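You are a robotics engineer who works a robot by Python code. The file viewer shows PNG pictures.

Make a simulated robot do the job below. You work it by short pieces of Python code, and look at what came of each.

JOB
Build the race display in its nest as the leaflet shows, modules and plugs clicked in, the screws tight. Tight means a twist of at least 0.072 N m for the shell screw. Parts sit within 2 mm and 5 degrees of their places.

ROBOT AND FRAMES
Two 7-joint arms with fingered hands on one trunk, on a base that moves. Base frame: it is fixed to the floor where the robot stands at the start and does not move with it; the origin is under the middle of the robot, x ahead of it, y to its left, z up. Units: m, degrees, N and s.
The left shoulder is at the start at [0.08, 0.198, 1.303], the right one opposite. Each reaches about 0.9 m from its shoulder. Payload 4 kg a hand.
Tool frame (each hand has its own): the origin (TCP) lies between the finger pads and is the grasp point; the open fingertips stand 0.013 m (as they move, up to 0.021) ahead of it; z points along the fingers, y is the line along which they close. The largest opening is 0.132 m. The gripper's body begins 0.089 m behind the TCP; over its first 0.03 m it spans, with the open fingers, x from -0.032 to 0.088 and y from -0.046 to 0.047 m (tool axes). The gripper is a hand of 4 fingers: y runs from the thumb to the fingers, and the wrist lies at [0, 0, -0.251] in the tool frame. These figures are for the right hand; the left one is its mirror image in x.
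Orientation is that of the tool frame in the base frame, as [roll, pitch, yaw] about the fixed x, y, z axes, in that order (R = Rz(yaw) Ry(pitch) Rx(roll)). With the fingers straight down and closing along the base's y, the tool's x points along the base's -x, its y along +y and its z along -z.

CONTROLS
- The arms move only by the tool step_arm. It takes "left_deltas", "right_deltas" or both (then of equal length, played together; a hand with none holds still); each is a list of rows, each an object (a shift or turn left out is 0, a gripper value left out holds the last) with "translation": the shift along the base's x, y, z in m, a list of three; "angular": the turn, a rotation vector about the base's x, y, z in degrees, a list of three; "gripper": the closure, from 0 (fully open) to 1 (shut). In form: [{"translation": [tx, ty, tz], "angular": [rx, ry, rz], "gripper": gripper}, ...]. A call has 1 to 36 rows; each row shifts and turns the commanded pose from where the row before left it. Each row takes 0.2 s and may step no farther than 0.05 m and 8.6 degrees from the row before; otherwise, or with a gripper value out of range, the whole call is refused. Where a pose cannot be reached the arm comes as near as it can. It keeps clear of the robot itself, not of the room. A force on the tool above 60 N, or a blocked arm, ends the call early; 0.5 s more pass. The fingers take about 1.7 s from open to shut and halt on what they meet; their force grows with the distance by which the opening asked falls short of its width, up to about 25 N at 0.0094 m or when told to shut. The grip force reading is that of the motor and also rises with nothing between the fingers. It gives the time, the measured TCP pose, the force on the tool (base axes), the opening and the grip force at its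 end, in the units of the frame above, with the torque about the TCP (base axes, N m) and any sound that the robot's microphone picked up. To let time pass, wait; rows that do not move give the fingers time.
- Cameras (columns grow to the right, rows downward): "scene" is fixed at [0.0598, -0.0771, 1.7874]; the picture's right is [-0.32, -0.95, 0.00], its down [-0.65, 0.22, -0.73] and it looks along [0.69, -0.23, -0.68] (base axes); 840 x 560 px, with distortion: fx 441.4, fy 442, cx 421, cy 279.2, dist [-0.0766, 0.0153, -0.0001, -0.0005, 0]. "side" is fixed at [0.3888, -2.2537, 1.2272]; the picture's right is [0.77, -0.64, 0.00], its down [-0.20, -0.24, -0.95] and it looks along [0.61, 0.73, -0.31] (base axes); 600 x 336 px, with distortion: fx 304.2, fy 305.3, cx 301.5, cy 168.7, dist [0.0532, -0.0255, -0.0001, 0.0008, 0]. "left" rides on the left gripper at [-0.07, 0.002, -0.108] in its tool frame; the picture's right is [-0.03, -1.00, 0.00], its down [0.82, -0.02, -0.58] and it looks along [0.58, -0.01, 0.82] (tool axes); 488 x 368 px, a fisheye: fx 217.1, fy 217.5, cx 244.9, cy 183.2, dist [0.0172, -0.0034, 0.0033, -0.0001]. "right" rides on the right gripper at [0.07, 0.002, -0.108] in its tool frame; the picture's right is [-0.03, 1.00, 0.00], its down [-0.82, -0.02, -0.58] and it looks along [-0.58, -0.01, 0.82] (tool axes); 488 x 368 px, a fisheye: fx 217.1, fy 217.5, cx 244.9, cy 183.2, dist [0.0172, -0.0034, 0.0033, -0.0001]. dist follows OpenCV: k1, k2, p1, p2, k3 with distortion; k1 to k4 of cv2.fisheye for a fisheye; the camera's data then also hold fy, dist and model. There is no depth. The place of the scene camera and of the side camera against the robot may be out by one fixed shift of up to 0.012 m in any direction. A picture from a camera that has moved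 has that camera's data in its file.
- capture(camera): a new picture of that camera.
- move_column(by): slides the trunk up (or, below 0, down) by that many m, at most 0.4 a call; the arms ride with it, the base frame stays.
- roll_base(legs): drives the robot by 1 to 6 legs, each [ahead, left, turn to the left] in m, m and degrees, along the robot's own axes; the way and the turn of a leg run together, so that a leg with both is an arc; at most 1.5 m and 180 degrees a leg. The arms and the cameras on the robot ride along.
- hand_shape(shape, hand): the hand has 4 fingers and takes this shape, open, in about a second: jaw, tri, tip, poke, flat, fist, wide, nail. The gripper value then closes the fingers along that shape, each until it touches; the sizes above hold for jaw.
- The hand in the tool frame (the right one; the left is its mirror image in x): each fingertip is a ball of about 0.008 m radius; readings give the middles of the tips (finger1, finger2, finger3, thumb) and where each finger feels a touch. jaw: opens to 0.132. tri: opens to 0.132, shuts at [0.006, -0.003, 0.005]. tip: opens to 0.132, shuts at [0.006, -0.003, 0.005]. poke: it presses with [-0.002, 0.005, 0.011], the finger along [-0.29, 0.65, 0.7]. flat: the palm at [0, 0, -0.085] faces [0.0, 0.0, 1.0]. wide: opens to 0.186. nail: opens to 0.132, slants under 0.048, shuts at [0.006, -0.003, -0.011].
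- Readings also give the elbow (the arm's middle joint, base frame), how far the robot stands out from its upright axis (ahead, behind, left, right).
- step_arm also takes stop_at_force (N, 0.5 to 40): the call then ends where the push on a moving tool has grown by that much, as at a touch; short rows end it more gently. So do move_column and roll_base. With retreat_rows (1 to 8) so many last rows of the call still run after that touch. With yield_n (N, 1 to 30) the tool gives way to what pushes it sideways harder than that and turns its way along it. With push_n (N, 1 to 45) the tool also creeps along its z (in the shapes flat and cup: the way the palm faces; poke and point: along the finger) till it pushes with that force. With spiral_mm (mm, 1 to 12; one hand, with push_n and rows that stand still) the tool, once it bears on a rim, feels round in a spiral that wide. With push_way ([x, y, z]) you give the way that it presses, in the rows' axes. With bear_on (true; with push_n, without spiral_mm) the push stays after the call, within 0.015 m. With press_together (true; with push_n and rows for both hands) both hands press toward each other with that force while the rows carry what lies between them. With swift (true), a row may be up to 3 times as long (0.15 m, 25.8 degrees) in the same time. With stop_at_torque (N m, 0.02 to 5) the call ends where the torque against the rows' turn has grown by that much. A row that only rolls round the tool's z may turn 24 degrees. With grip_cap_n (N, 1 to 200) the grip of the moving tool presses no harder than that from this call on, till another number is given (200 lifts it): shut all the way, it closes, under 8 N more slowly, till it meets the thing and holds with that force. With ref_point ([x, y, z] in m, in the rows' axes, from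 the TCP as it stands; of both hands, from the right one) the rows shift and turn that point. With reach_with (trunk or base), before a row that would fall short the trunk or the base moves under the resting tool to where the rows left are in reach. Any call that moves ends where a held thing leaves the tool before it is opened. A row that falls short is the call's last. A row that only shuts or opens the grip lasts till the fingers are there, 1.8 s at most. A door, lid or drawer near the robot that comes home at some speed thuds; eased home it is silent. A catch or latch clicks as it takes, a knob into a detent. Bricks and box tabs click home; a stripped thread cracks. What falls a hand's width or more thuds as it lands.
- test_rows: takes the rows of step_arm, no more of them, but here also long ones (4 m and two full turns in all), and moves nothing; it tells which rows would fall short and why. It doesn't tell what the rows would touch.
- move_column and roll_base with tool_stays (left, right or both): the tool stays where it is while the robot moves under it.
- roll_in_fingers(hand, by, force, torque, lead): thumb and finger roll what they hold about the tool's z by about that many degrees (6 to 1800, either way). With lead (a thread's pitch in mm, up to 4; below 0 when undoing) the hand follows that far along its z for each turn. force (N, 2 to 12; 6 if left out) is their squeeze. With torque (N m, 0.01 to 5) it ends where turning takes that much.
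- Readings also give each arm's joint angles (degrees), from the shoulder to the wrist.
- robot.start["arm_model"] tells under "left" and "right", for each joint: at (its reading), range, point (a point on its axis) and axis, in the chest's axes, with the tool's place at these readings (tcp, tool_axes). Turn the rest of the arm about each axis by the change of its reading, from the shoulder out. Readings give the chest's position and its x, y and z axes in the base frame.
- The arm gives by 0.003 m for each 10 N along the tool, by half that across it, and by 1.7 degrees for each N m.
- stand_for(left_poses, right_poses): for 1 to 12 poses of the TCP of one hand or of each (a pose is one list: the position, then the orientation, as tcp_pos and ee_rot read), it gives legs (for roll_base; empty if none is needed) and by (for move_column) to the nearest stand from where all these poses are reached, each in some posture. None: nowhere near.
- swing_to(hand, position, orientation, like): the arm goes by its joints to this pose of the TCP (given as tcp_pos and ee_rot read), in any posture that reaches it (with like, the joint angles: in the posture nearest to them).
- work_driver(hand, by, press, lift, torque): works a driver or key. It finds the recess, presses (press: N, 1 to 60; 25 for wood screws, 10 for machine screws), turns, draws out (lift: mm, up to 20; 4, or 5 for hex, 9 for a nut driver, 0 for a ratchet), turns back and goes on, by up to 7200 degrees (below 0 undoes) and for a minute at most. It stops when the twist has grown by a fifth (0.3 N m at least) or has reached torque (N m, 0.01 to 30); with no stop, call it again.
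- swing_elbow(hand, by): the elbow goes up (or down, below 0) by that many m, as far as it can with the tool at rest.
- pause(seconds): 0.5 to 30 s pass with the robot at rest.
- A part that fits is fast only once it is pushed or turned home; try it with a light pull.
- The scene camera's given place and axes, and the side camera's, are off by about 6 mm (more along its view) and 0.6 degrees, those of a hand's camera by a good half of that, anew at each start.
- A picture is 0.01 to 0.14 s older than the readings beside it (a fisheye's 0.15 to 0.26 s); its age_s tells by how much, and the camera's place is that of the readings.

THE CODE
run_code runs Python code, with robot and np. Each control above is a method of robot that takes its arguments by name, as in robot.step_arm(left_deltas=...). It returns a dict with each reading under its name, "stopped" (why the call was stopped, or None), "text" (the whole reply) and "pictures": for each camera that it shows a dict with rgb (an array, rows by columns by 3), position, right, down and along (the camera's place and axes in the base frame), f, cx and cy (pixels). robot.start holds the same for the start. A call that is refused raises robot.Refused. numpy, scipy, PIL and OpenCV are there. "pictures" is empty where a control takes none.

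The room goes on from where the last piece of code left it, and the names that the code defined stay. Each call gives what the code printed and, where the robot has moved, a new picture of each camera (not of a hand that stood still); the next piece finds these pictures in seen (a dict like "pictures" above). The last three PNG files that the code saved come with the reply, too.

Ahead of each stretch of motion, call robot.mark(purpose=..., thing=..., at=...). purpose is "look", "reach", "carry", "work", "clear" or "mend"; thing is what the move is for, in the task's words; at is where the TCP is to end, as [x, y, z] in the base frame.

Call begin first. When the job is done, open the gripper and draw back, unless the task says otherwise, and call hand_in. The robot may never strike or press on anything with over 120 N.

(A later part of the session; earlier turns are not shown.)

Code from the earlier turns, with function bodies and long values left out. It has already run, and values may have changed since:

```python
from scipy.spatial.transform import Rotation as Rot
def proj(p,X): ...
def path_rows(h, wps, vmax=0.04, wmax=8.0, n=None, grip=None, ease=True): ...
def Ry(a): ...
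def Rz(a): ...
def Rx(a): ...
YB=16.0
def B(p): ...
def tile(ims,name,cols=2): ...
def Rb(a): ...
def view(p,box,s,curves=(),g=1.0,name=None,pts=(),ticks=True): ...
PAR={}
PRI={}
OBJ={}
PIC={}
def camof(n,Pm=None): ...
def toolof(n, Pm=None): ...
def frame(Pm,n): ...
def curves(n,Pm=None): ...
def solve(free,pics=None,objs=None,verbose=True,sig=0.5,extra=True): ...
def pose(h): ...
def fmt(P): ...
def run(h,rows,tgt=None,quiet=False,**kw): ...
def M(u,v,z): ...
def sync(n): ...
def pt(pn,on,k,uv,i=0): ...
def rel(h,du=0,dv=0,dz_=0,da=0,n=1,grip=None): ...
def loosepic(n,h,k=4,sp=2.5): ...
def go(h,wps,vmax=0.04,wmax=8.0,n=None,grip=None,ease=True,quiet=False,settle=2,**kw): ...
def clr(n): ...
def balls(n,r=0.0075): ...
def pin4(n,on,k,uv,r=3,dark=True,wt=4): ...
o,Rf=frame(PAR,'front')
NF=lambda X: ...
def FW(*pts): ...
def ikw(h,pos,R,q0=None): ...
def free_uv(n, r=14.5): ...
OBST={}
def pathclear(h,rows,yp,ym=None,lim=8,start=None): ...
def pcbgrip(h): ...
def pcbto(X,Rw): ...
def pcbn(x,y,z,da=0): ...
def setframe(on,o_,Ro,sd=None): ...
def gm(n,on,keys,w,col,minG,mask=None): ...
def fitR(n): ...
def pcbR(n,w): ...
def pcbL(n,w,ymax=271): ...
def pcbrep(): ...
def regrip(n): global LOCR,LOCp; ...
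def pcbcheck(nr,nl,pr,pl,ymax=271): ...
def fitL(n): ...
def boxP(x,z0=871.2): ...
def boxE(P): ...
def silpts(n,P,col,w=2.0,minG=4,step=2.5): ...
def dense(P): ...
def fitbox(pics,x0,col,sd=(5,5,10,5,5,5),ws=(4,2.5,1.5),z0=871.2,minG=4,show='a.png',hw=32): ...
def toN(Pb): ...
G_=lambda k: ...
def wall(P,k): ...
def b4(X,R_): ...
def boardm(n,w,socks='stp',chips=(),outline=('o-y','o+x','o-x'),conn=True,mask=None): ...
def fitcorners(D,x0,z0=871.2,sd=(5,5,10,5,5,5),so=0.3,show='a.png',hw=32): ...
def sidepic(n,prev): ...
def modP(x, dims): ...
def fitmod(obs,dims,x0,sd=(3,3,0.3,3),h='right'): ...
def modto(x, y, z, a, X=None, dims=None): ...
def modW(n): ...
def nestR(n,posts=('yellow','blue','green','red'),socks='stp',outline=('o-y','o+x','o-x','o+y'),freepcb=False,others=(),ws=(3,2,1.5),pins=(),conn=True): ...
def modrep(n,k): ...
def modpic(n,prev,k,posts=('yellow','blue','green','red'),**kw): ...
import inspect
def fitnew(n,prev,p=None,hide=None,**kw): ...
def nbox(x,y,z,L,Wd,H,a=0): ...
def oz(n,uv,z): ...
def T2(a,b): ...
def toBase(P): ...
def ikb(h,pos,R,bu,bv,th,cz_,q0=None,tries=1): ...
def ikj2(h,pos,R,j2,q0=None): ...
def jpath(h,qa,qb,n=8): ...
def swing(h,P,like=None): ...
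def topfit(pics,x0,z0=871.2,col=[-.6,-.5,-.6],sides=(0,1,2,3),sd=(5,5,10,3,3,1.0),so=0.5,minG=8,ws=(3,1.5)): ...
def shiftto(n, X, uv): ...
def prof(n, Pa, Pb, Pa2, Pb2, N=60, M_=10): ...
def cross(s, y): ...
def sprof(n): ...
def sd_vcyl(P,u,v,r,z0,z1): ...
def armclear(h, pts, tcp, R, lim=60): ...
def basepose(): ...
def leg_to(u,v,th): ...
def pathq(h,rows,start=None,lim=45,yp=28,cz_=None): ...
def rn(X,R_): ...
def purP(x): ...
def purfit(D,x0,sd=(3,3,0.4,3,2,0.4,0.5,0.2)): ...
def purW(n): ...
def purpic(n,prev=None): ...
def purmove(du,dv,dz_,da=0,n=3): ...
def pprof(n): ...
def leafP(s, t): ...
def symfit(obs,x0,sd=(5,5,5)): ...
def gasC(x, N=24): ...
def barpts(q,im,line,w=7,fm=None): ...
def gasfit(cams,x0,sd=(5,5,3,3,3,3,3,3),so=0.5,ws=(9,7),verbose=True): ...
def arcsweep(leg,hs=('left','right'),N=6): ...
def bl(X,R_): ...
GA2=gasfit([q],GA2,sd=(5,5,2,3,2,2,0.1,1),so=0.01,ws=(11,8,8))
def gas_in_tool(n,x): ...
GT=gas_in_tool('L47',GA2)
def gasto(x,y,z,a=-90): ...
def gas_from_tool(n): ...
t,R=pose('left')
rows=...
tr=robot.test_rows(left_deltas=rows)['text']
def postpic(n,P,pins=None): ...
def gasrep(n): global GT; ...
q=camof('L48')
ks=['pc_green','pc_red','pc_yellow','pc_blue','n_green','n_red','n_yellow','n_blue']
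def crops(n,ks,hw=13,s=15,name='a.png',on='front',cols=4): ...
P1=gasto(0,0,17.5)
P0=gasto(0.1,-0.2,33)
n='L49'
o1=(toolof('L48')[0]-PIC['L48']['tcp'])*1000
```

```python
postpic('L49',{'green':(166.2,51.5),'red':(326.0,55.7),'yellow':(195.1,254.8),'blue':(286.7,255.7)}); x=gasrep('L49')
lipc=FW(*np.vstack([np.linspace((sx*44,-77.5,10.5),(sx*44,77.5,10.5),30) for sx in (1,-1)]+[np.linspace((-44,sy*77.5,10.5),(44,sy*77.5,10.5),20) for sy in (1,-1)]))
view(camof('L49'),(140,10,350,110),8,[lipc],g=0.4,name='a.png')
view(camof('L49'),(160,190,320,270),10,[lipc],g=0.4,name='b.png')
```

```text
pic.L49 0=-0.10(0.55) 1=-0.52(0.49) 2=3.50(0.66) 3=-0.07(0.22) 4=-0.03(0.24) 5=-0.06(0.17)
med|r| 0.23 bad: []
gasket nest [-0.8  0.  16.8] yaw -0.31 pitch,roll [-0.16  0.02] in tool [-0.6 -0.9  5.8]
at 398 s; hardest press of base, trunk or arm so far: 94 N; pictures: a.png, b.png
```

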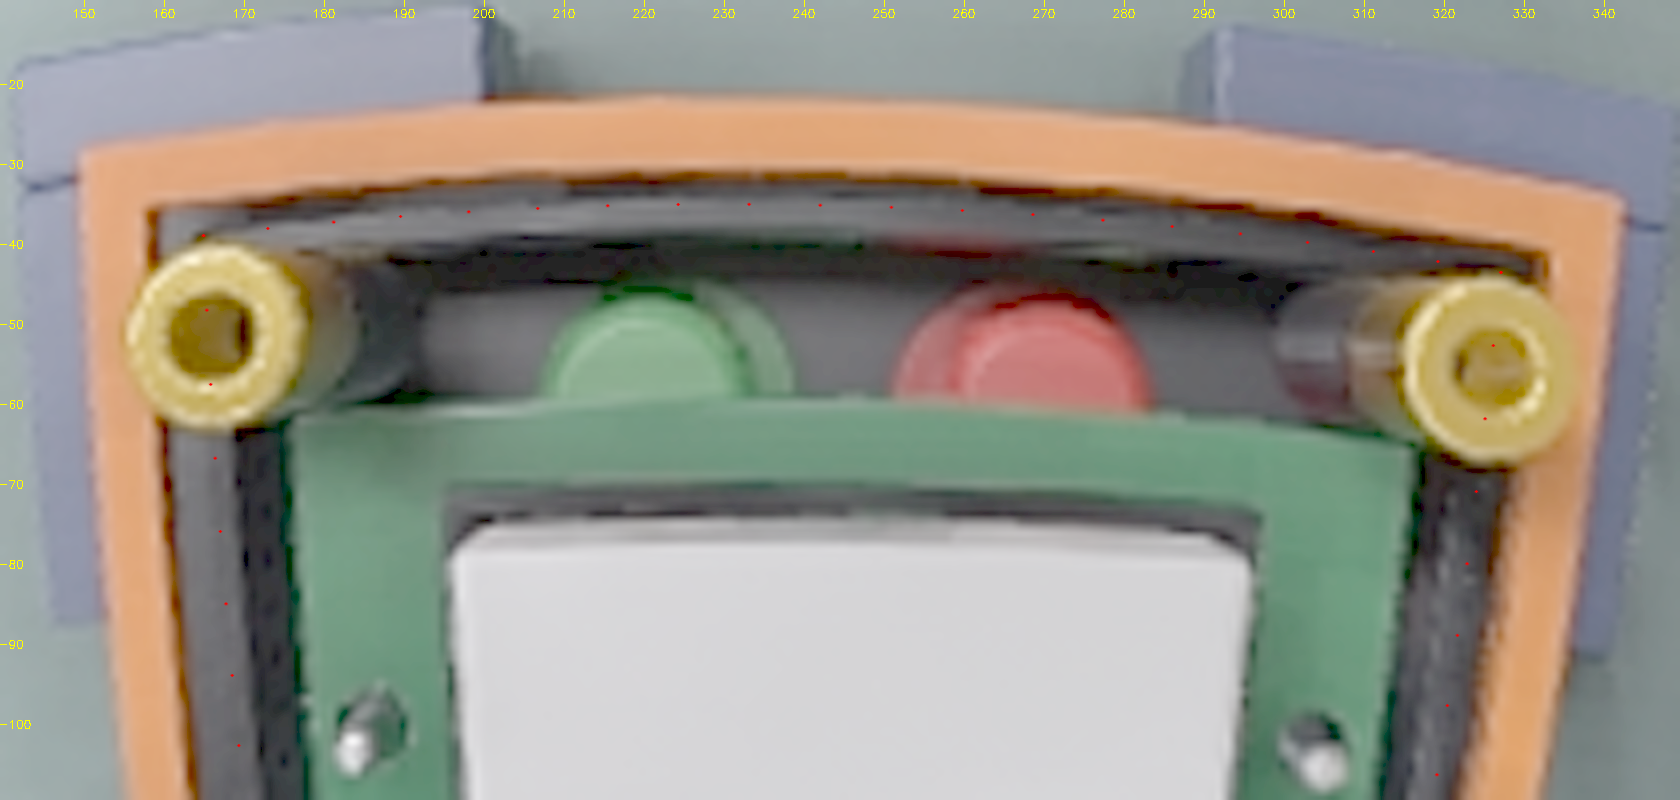

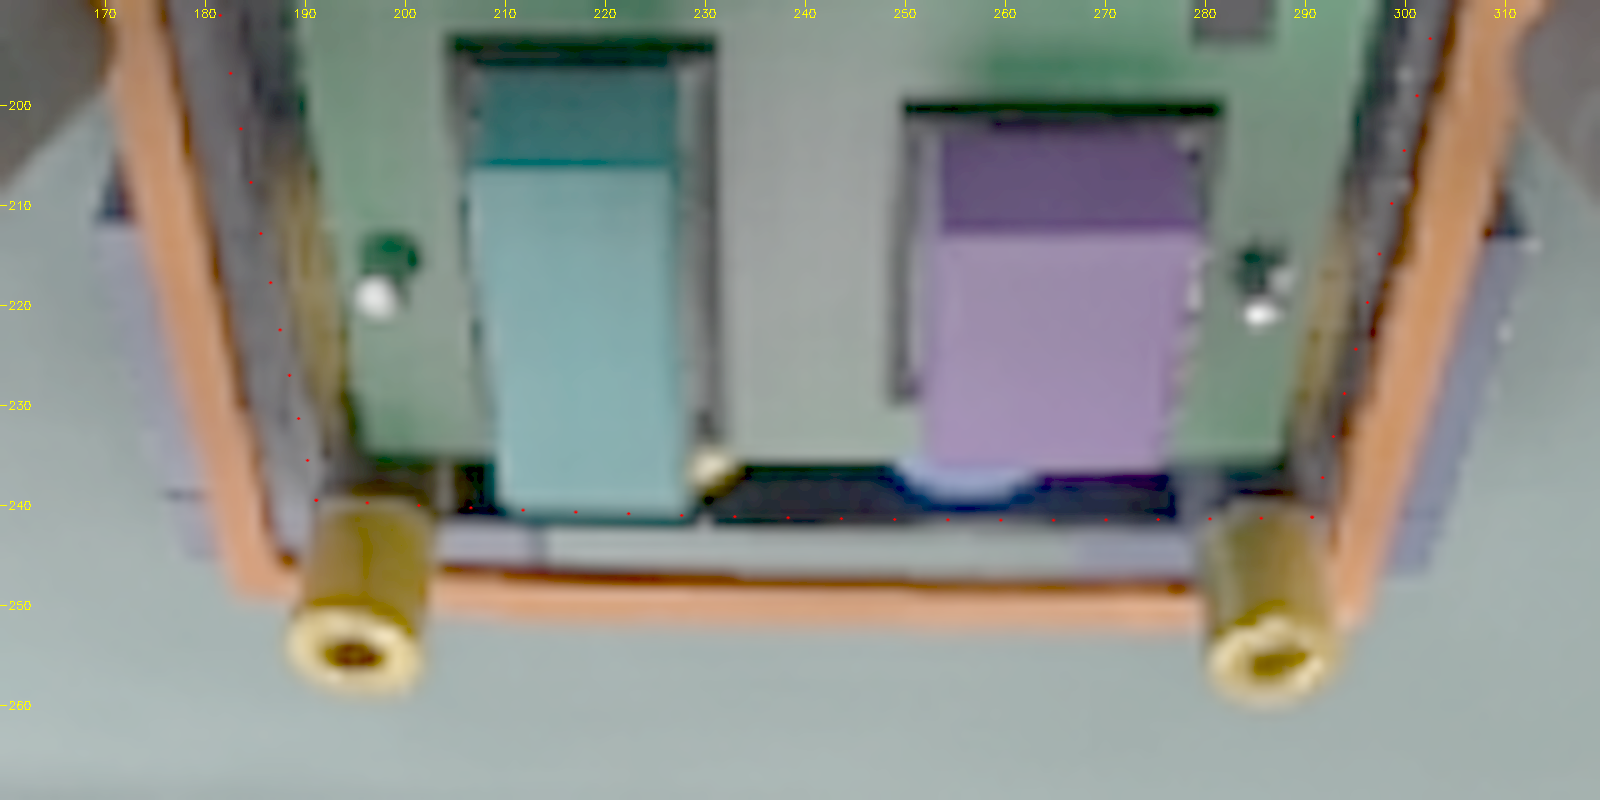

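```python
robot.mark(purpose='carry',thing='gasket',at=(pose('left')[0]+M(0.7,0,-10)).round(4).tolist())
r=run('left',rel('left',0.7,0,-2,da=0.3,n=1)+rel('left',0,0,-8,n=5)+rel('left',n=2),None,stop_at_force=1.5)
n='L50'; loosepic(n,'left',6,2.0); free_uv(n)
o1=(toolof('L49')[0]-PIC['L49']['tcp'])*1000
for i in range(3): PAR[f'pic.{n}.{i}']=o1[i]
crops(n,ks[:4],15,13)
view(camof(n),(110,0,370,280),5,gasC(gas_from_tool(n)),g=0.5,name='b.png')
```

```text
t=400.4 left cam [ 776.8 -305.5  893. ] [-89.89   0.77   0.69] | read [ 776.6 -304.6  893.3] [-89.9   0.8   0.7]
   F [-1.6 -0.1  0.5] T [0.04, -0.02, -0.01] open 0.0955 grip 3.4 q [-32.0, -3.6, 34.2, 72.0, 133.6, 127.6, -28.6]
   > left_mean force: [-0.05, -0.03, 2.01]
   > left_touch: [[-0.0183, 0.0493, 0.0049], [0.018, 0.05, 0.0052], [0.0185, -0.0507, 0.0054], [-0.0168, -0.0522, 0.0074]]
   > right_mean force: [-0.24, -0.18, -0.25]
   > hardest press of base, trunk or arm so far: 94 N
   > stopped in row 8 (left hand): the force on the tool changed by as much as was asked; the commanded pose now lies on the row's line, as far along as the tool got
at 400 s; hardest press of base, trunk or arm so far: 94 N; pictures: scene, left, side, a.png, b.png
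```

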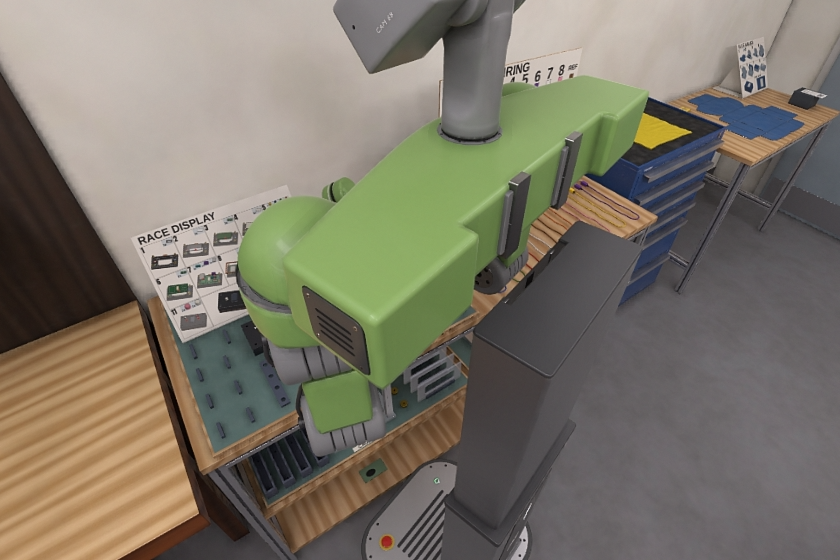

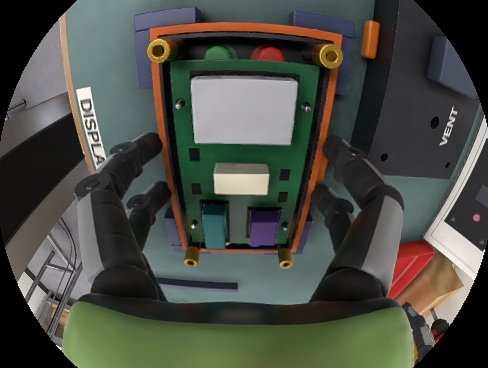

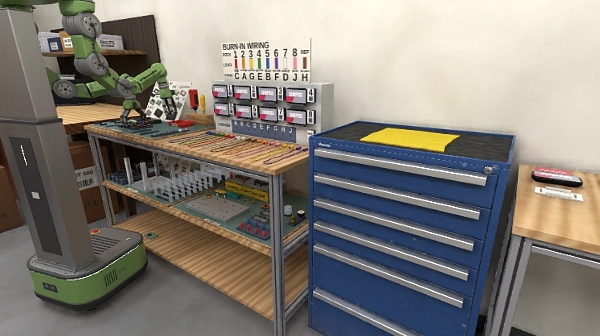

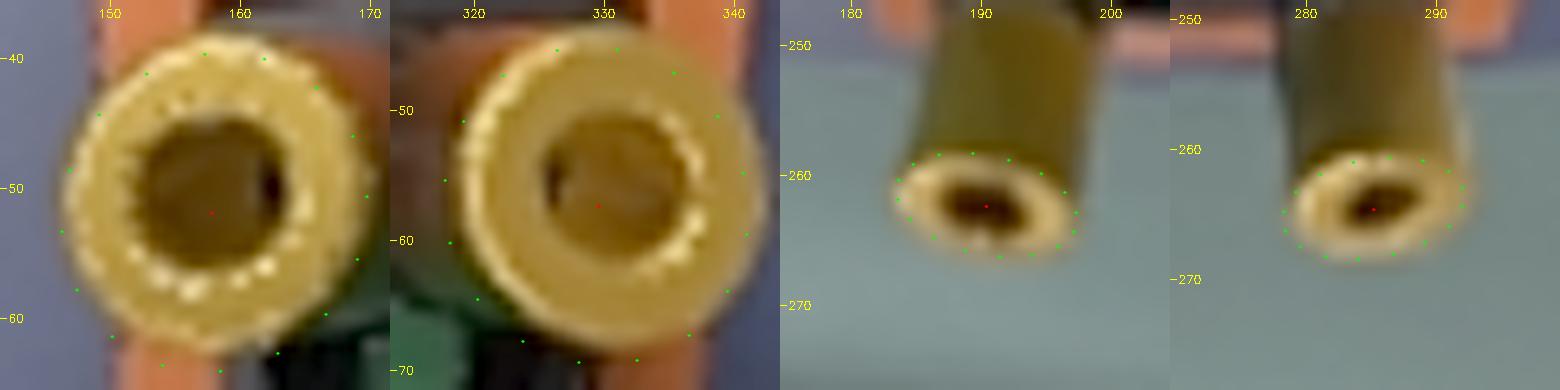

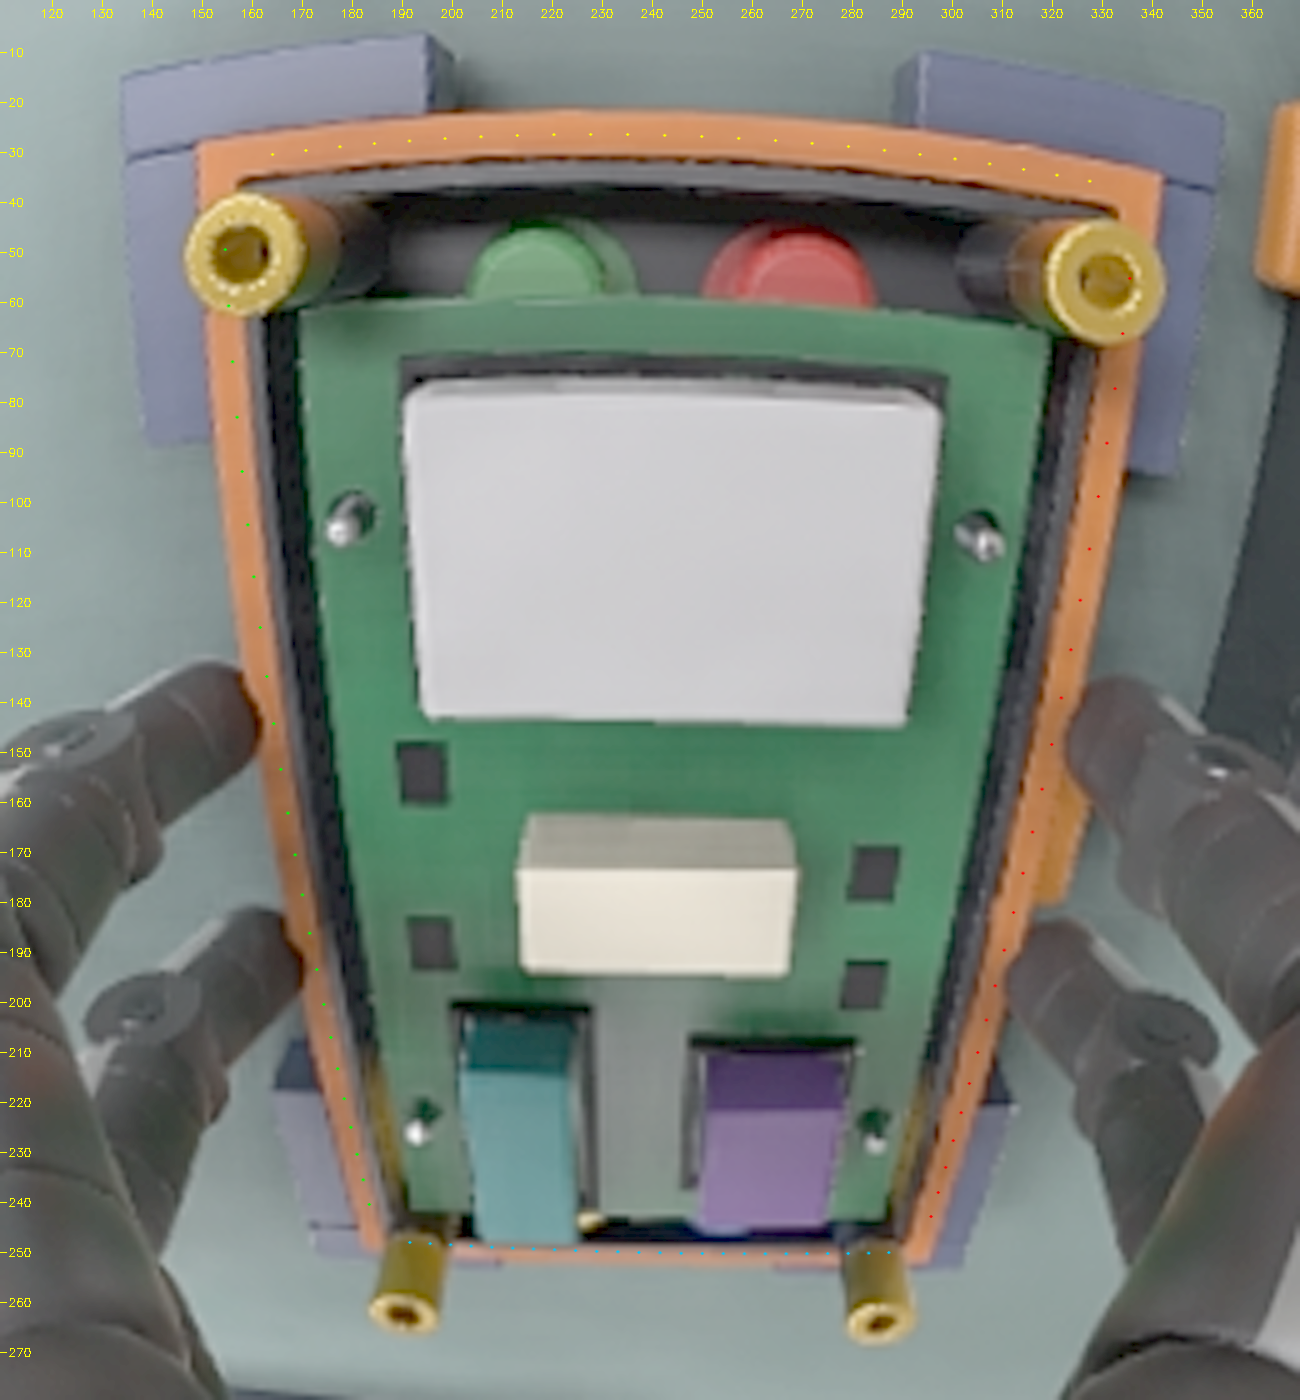

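```python
postpic('L50',{'green':(158.0,50.4),'red':(330.8,56.0),'yellow':(190.2,262.6),'blue':(285.6,264.4)}); x=gasrep('L50')
robot.mark(purpose='clear',thing='gasket',at=(pose('left')[0]+M(0,0,22)).round(4).tolist())
r=run('left',rel('left',n=1,grip=0.19)+rel('left',0,0,5,n=1)+rel('left',0,0,10,n=1)+rel('left',0,0,7,n=1)+rel('left',n=2),None)
n='L51'; loosepic(n,'left',6,2.0); free_uv(n)
for i in range(3): PAR[f'pic.{n}.{i}']=o1[i]
crops(n,ks[:4],15,13)
view(camof(n),(110,0,370,280),5,[],g=0.5,name='b.png')
```

```text
pic.L50 0=-0.18(0.52) 1=-1.26(0.45) 2=2.80(0.61) 3=-0.07(0.21) 4=-0.02(0.24) 5=0.02(0.15)
med|r| 0.1 bad: []
gasket nest [ 0.5 -0.4  9.4] yaw 0.09 pitch,roll [-0.26 -0.71] in tool [-0.6 -0.7  4.9]
t=402.6 left cam [ 777.3 -306.6  914.2] [-89.85   0.74   0.7 ] | read [ 778.1 -306.4  915.2] [-89.9   0.7   0.7]
   F [ 0.2 -0.7  0. ] T [-0.02, 0.0, -0.01] open 0.1062 grip 0.0 q [-32.1, -4.7, 37.8, 72.4, 130.3, 132.7, -31.9]
   > left_mean force: [-0.04, -0.22, 0.0]
   > right_mean force: [0.49, 0.14, 0.07]
   > hardest press of base, trunk or arm so far: 94 N
at 403 s; hardest press of base, trunk or arm so far: 94 N; pictures: scene, left, side, a.png, b.png
```

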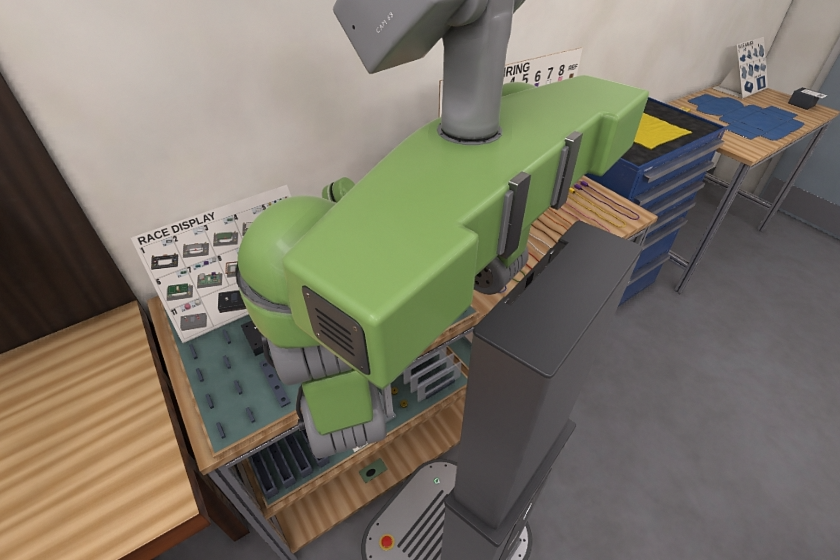

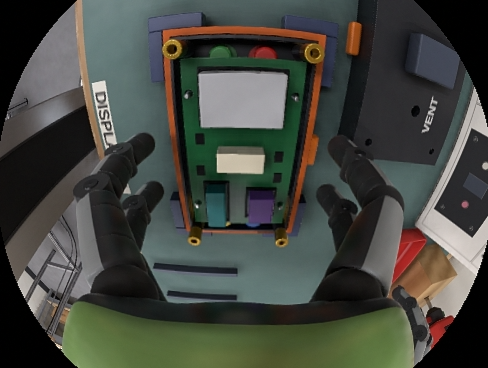

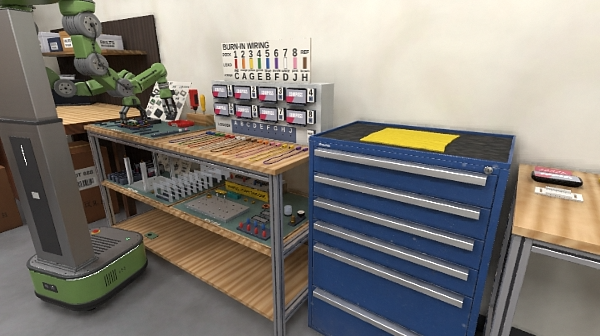

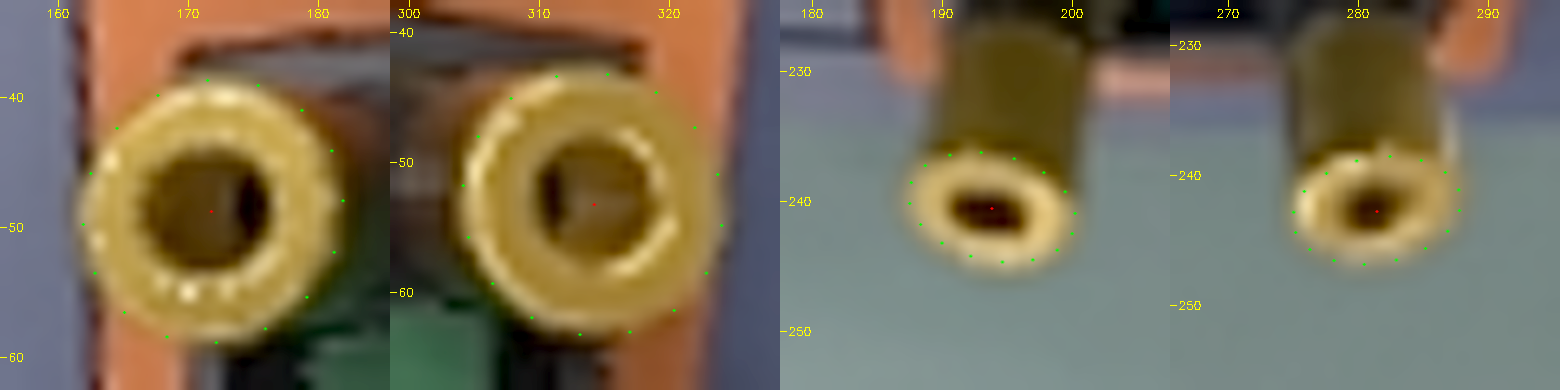

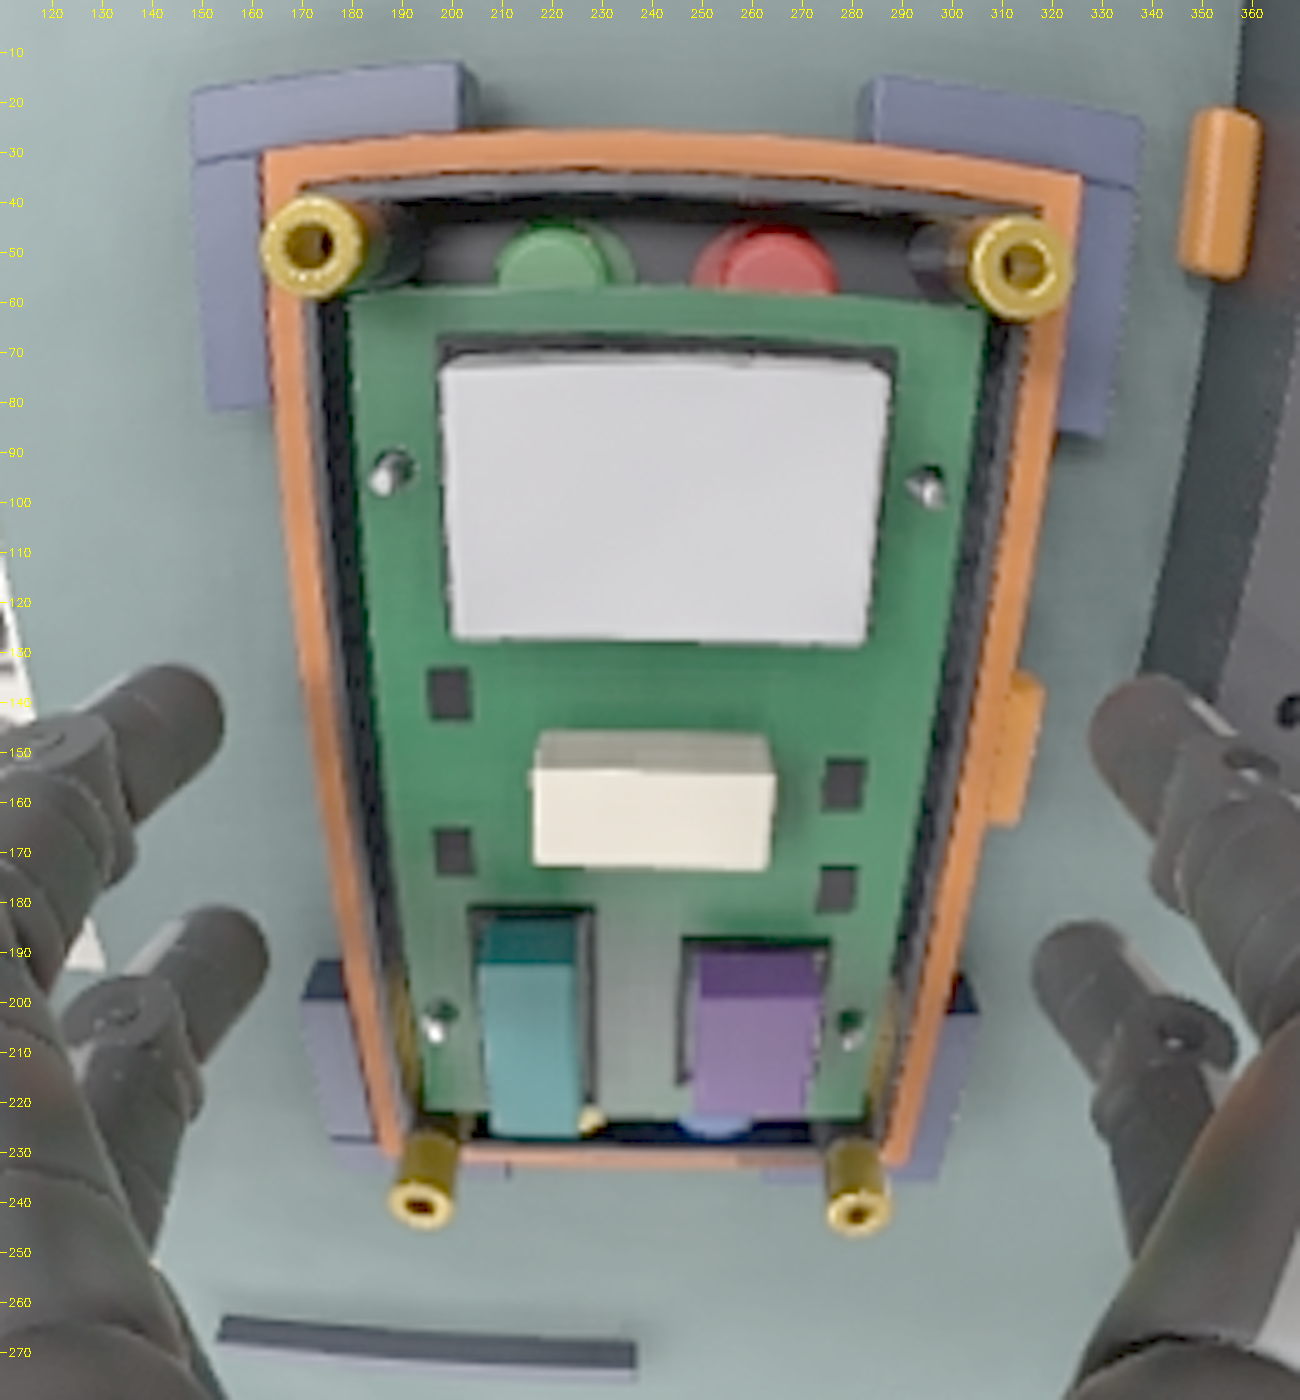

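```python
postpic('L51',{'green':(171.6,48.7),'red':(313.8,52.9),'yellow':(193.7,240.9),'blue':(281.2,242.6)})
x0=np.r_[B(FW((0,0,6))[0])*1000,-90.52,0,0,163.16,95.2]
x=gasfit([camof('L51')],x0,sd=(3,3,3,3,2,2,0.1,0.1),so=0.01,ws=(7,7)); print(NF(M(*x[:3])))
def gasE(z0,z1,L=168,Wd=100,w=4.9):
    return FW(*np.vstack([np.linspace((sx*a,-b,z),(sx*a,b,z),30) for sx in (1,-1) for a,b,z in ((Wd/2,L/2,z1),(Wd/2-w,L/2-w,z1))]+[np.linspace((-a,sy*b,z),(a,sy*b,z),20) for sy in (1,-1) for a,b,z in ((Wd/2,L/2,z1),(Wd/2-w,L/2-w,z1))]))
view(camof('L51'),(160,190,320,250),10,[gasE(4,6.5),lipc],g=0.5,name='a.png')
print(OBJ['back'] if 'back' in OBJ else None); print({k:round(v,2) for k,v in PAR.items() if k.startswith('back') or k.startswith('bk')})
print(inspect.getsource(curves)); print(curves('back').keys())
view(camof('L51'),(330,0,488,190),6,[np.vstack(list(curves('back').values()))],g=0.6,name='b.png')
```

```text
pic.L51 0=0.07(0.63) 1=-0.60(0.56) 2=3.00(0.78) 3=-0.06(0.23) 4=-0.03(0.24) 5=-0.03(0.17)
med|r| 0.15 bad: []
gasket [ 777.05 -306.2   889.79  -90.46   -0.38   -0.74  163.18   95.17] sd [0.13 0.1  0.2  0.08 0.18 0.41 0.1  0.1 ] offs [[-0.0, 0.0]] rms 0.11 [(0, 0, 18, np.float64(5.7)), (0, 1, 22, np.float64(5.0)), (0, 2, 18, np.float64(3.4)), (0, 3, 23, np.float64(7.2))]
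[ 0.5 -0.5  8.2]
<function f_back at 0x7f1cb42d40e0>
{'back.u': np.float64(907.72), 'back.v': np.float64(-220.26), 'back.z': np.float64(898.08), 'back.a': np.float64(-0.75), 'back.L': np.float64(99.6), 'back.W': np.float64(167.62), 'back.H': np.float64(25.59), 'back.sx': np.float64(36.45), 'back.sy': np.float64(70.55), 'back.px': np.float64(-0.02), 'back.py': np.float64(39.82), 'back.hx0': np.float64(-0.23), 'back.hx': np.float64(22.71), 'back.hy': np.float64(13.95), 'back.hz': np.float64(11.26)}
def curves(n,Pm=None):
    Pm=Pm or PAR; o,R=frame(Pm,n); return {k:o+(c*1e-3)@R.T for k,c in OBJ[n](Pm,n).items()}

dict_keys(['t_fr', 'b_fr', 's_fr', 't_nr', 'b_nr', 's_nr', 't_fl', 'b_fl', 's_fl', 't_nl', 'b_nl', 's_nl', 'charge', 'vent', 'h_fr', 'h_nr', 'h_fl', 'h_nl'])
at 403 s; hardest press of base, trunk or arm so far: 94 N; pictures: a.png, b.png
```

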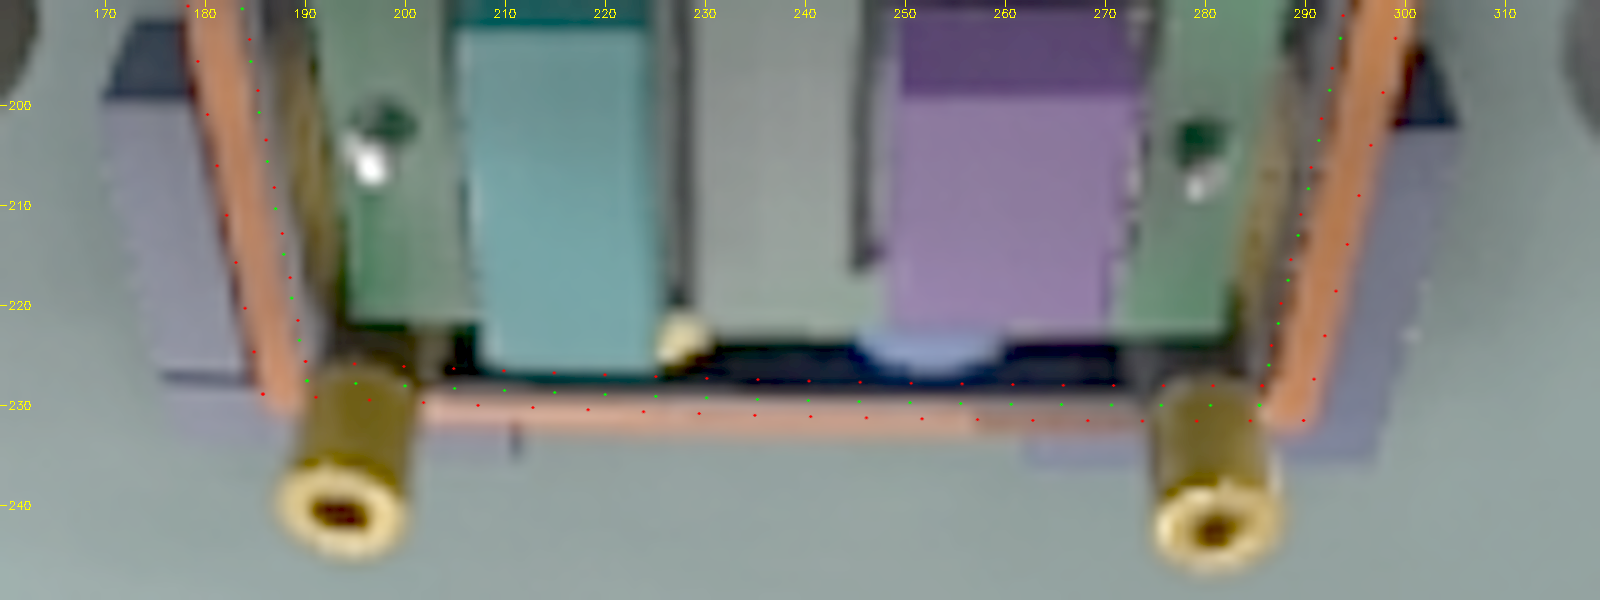

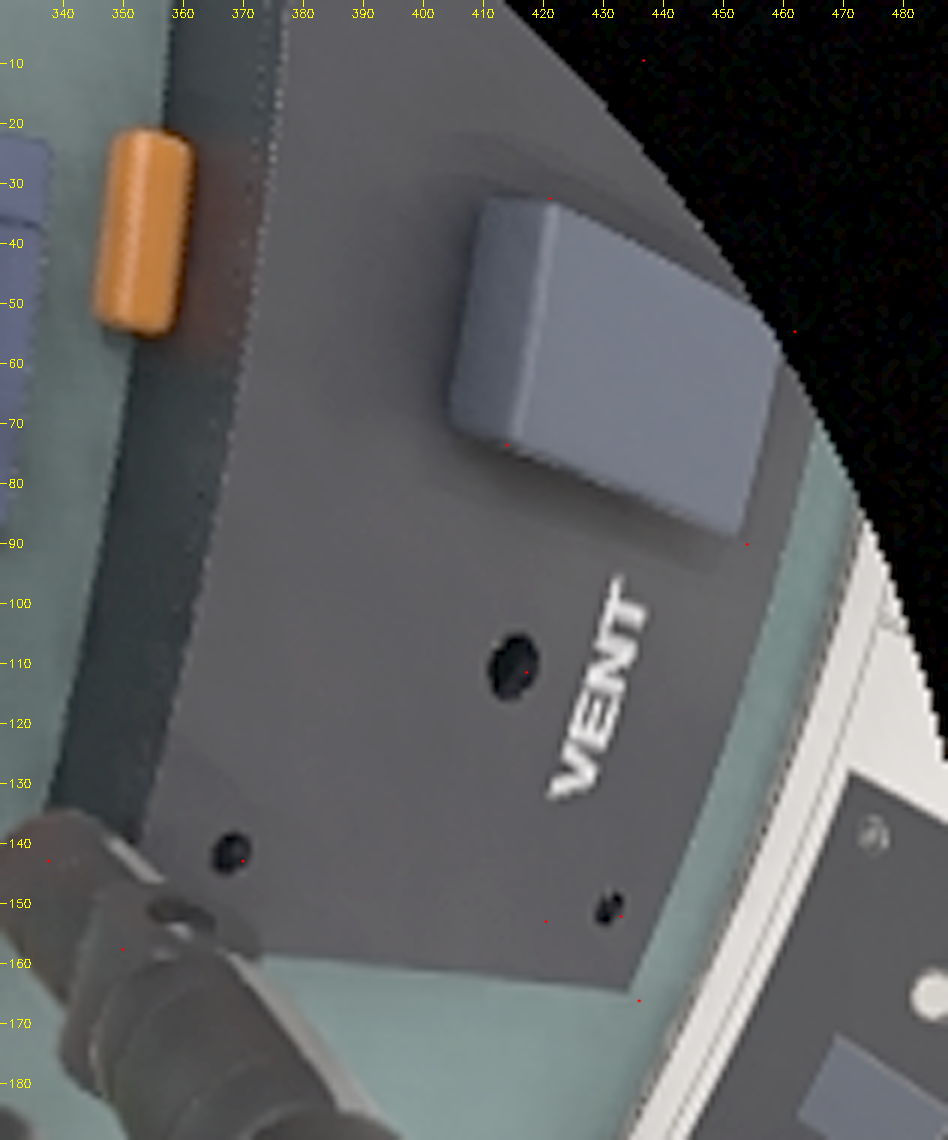

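```python
t,R=pose('left'); R1=Rb(-180.75); P1=bl(M(907.5,-220.3,908+13),R1)
rows=path_rows('left',[(t+M(0,0,28),R),(M(850,-260,952),Rb(-135)),(P1[0]+M(-4,-3,18),R1),P1],0.03,8,grip=0.70)
for w in rows[:2]: w.pop('gripper')
print(len(rows),pathclear('left',rows,61,lim=20),pathclear('left',rows[2:],28,lim=20,start=(t+np.sum([w['translation'] for w in rows[:2]],0),R))); tr=robot.test_rows(left_deltas=rows)['text']; print(tr[:60]); assert tr.startswith('every row')
print(ikw('left',*P1))
robot.mark(purpose='reach',thing='back shell',at=P1[0].round(4).tolist())
r=run('left',rows+rel('left',n=2),P1)
n='L52'; loosepic(n,'left',6,2.0); free_uv(n)
view(camof(n),(60,50,430,290),4,[np.vstack(list(curves('back').values())),balls(n)],g=0.55,name='b.png')
```

```text
14 {'lip': (19.8, 0, 0), 'back': (14.5, 13, 0)} {'back': (7.9, 11, 0)}
every row is in reach
left fingertips at the last pose, as n
(array([ -18.6,   23.6,   30.2,   41.8,  140.4,  117.7, -126.9]), np.float64(0.0))
t=406.0 left cam [ 907.  -218.6  924.6] [179.36  -0.2    0.13] | read [ 907.3 -216.7  925.3] [179.4  -0.1   0.3] | aim [ 907.5 -220.3  926.5] [179.25   0.    -0.  ]
   F [-0.2 -0.4 -0.5] T [0.0, -0.01, 0.02] open 0.0398 grip 0.1 q [-18.2, 21.5, 35.0, 38.2, 141.3, 116.4, -126.5]
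   > left_mean force: [0.12, 0.49, -0.22]
   > right_mean force: [0.31, -0.18, 0.32]
   > hardest press of base, trunk or arm so far: 94 N
at 406 s; hardest press of base, trunk or arm so far: 94 N; pictures: scene, left, side, b.png
```

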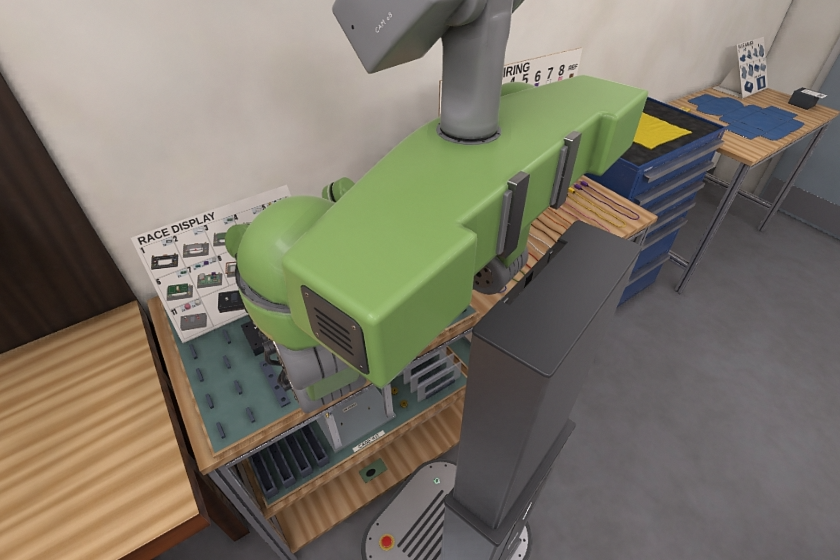

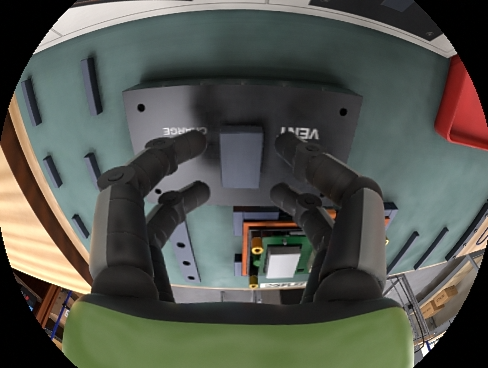

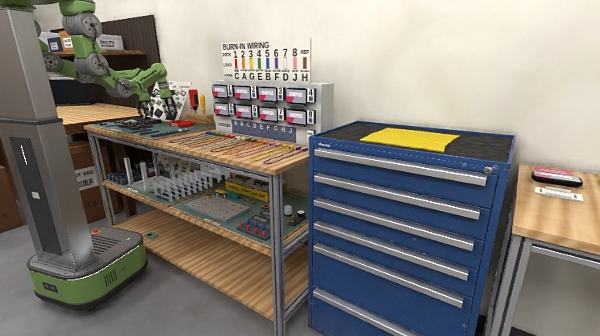

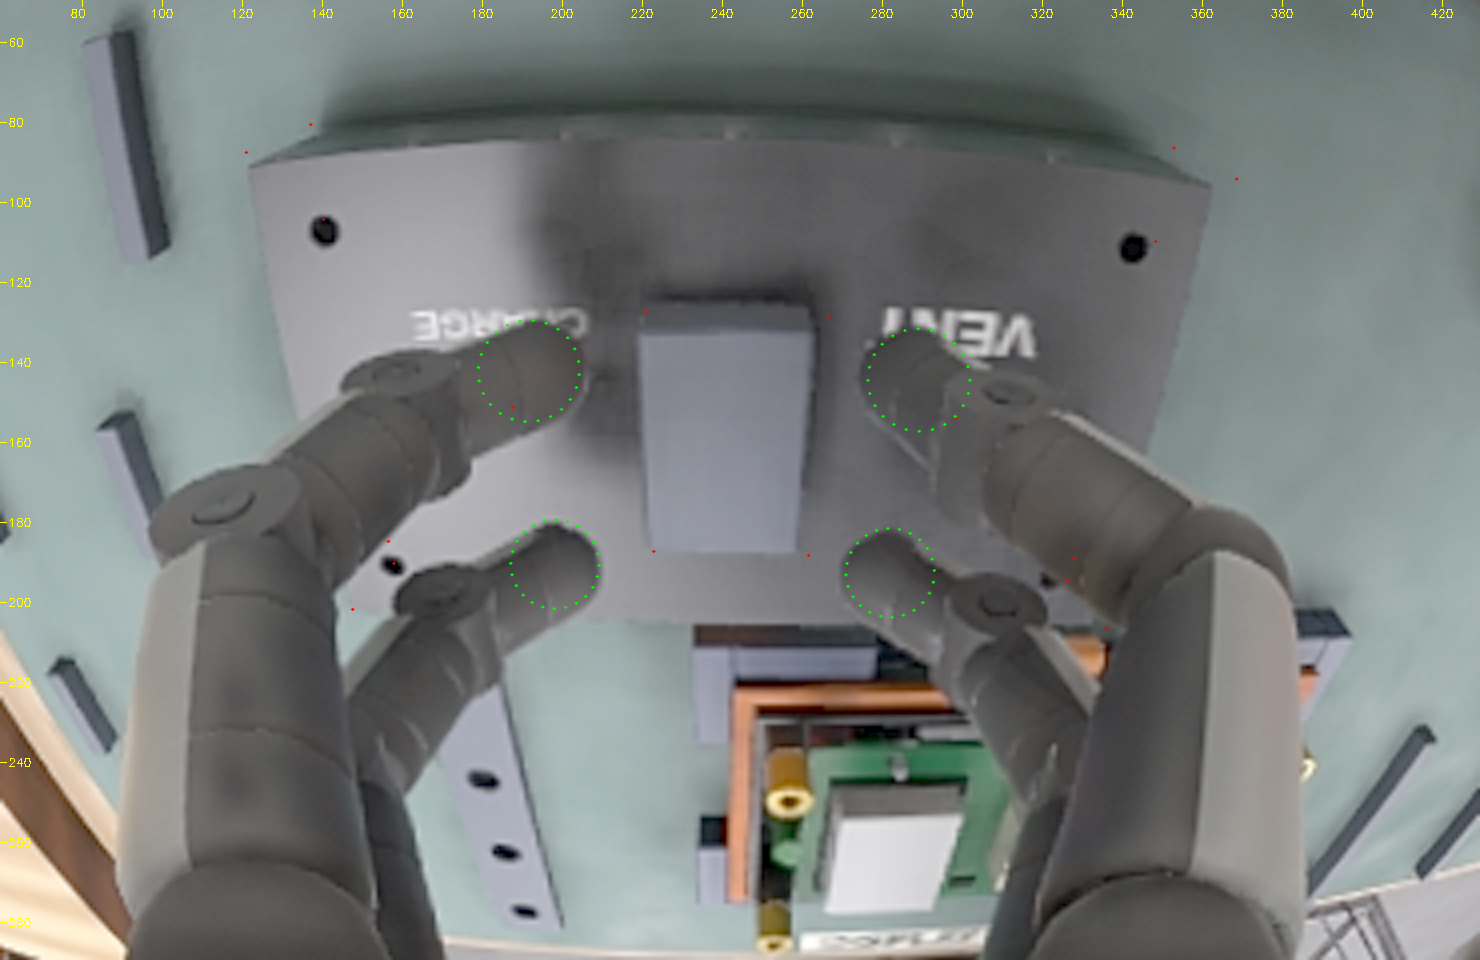

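```python
n='L52'; clr(n)
for k,uv in {'s_fl':(140.7,107.2),'s_fr':(342.7,111.5),'s_nl':(157.7,190.8)}.items(): print(pin4(n,'back',k,uv,4,True,2))
for k,uv in {'t_fl':(121.8,91.3),'t_fr':(362.3,96.0),'h_fl':(219.5,132.7),'h_fr':(262,132.8),'h_nl':(222,187),'h_nr':(258.5,187.5)}.items(): pt(n,'back',k,uv)
for i in range(3,6): PRI[f'pic.{n}.{i}']=(0,0.25)
for i in range(3): PRI[f'pic.{n}.{i}']=(0,3)
solve(['pic.'+n],[n],['back'],True,extra=False)
t,R=toolof(n); ob,Rbk=frame(PAR,'back'); print('shell top centre in tool',np.round((ob-t)@R*1000,1), np.round(Rot.from_matrix(R.T@Rbk).as_euler('xyz',degrees=True),2))
view(camof(n),(110,70,380,210),6,[np.vstack(list(curves('back').values()))],g=0.55,name='b.png')
```

```text
[140.782  107.4895]
[342.8074 111.6404]
[157.7205 191.0154]
pic.L52 0=3.24(0.63) 1=-1.08(0.74) 2=3.75(0.53) 3=-0.09(0.23) 4=-0.08(0.23) 5=-0.12(0.15)
med|r| 0.23 bad: [(('L52', 'back', 'h_fl'), -1.9), (('L52', 'back', 'h_fr'), -0.7)]
shell top centre in tool [ 2.1  0.4 30.2] [-179.76    0.15 -180.  ]
at 406 s; hardest press of base, trunk or arm so far: 94 N; pictures: b.png
```

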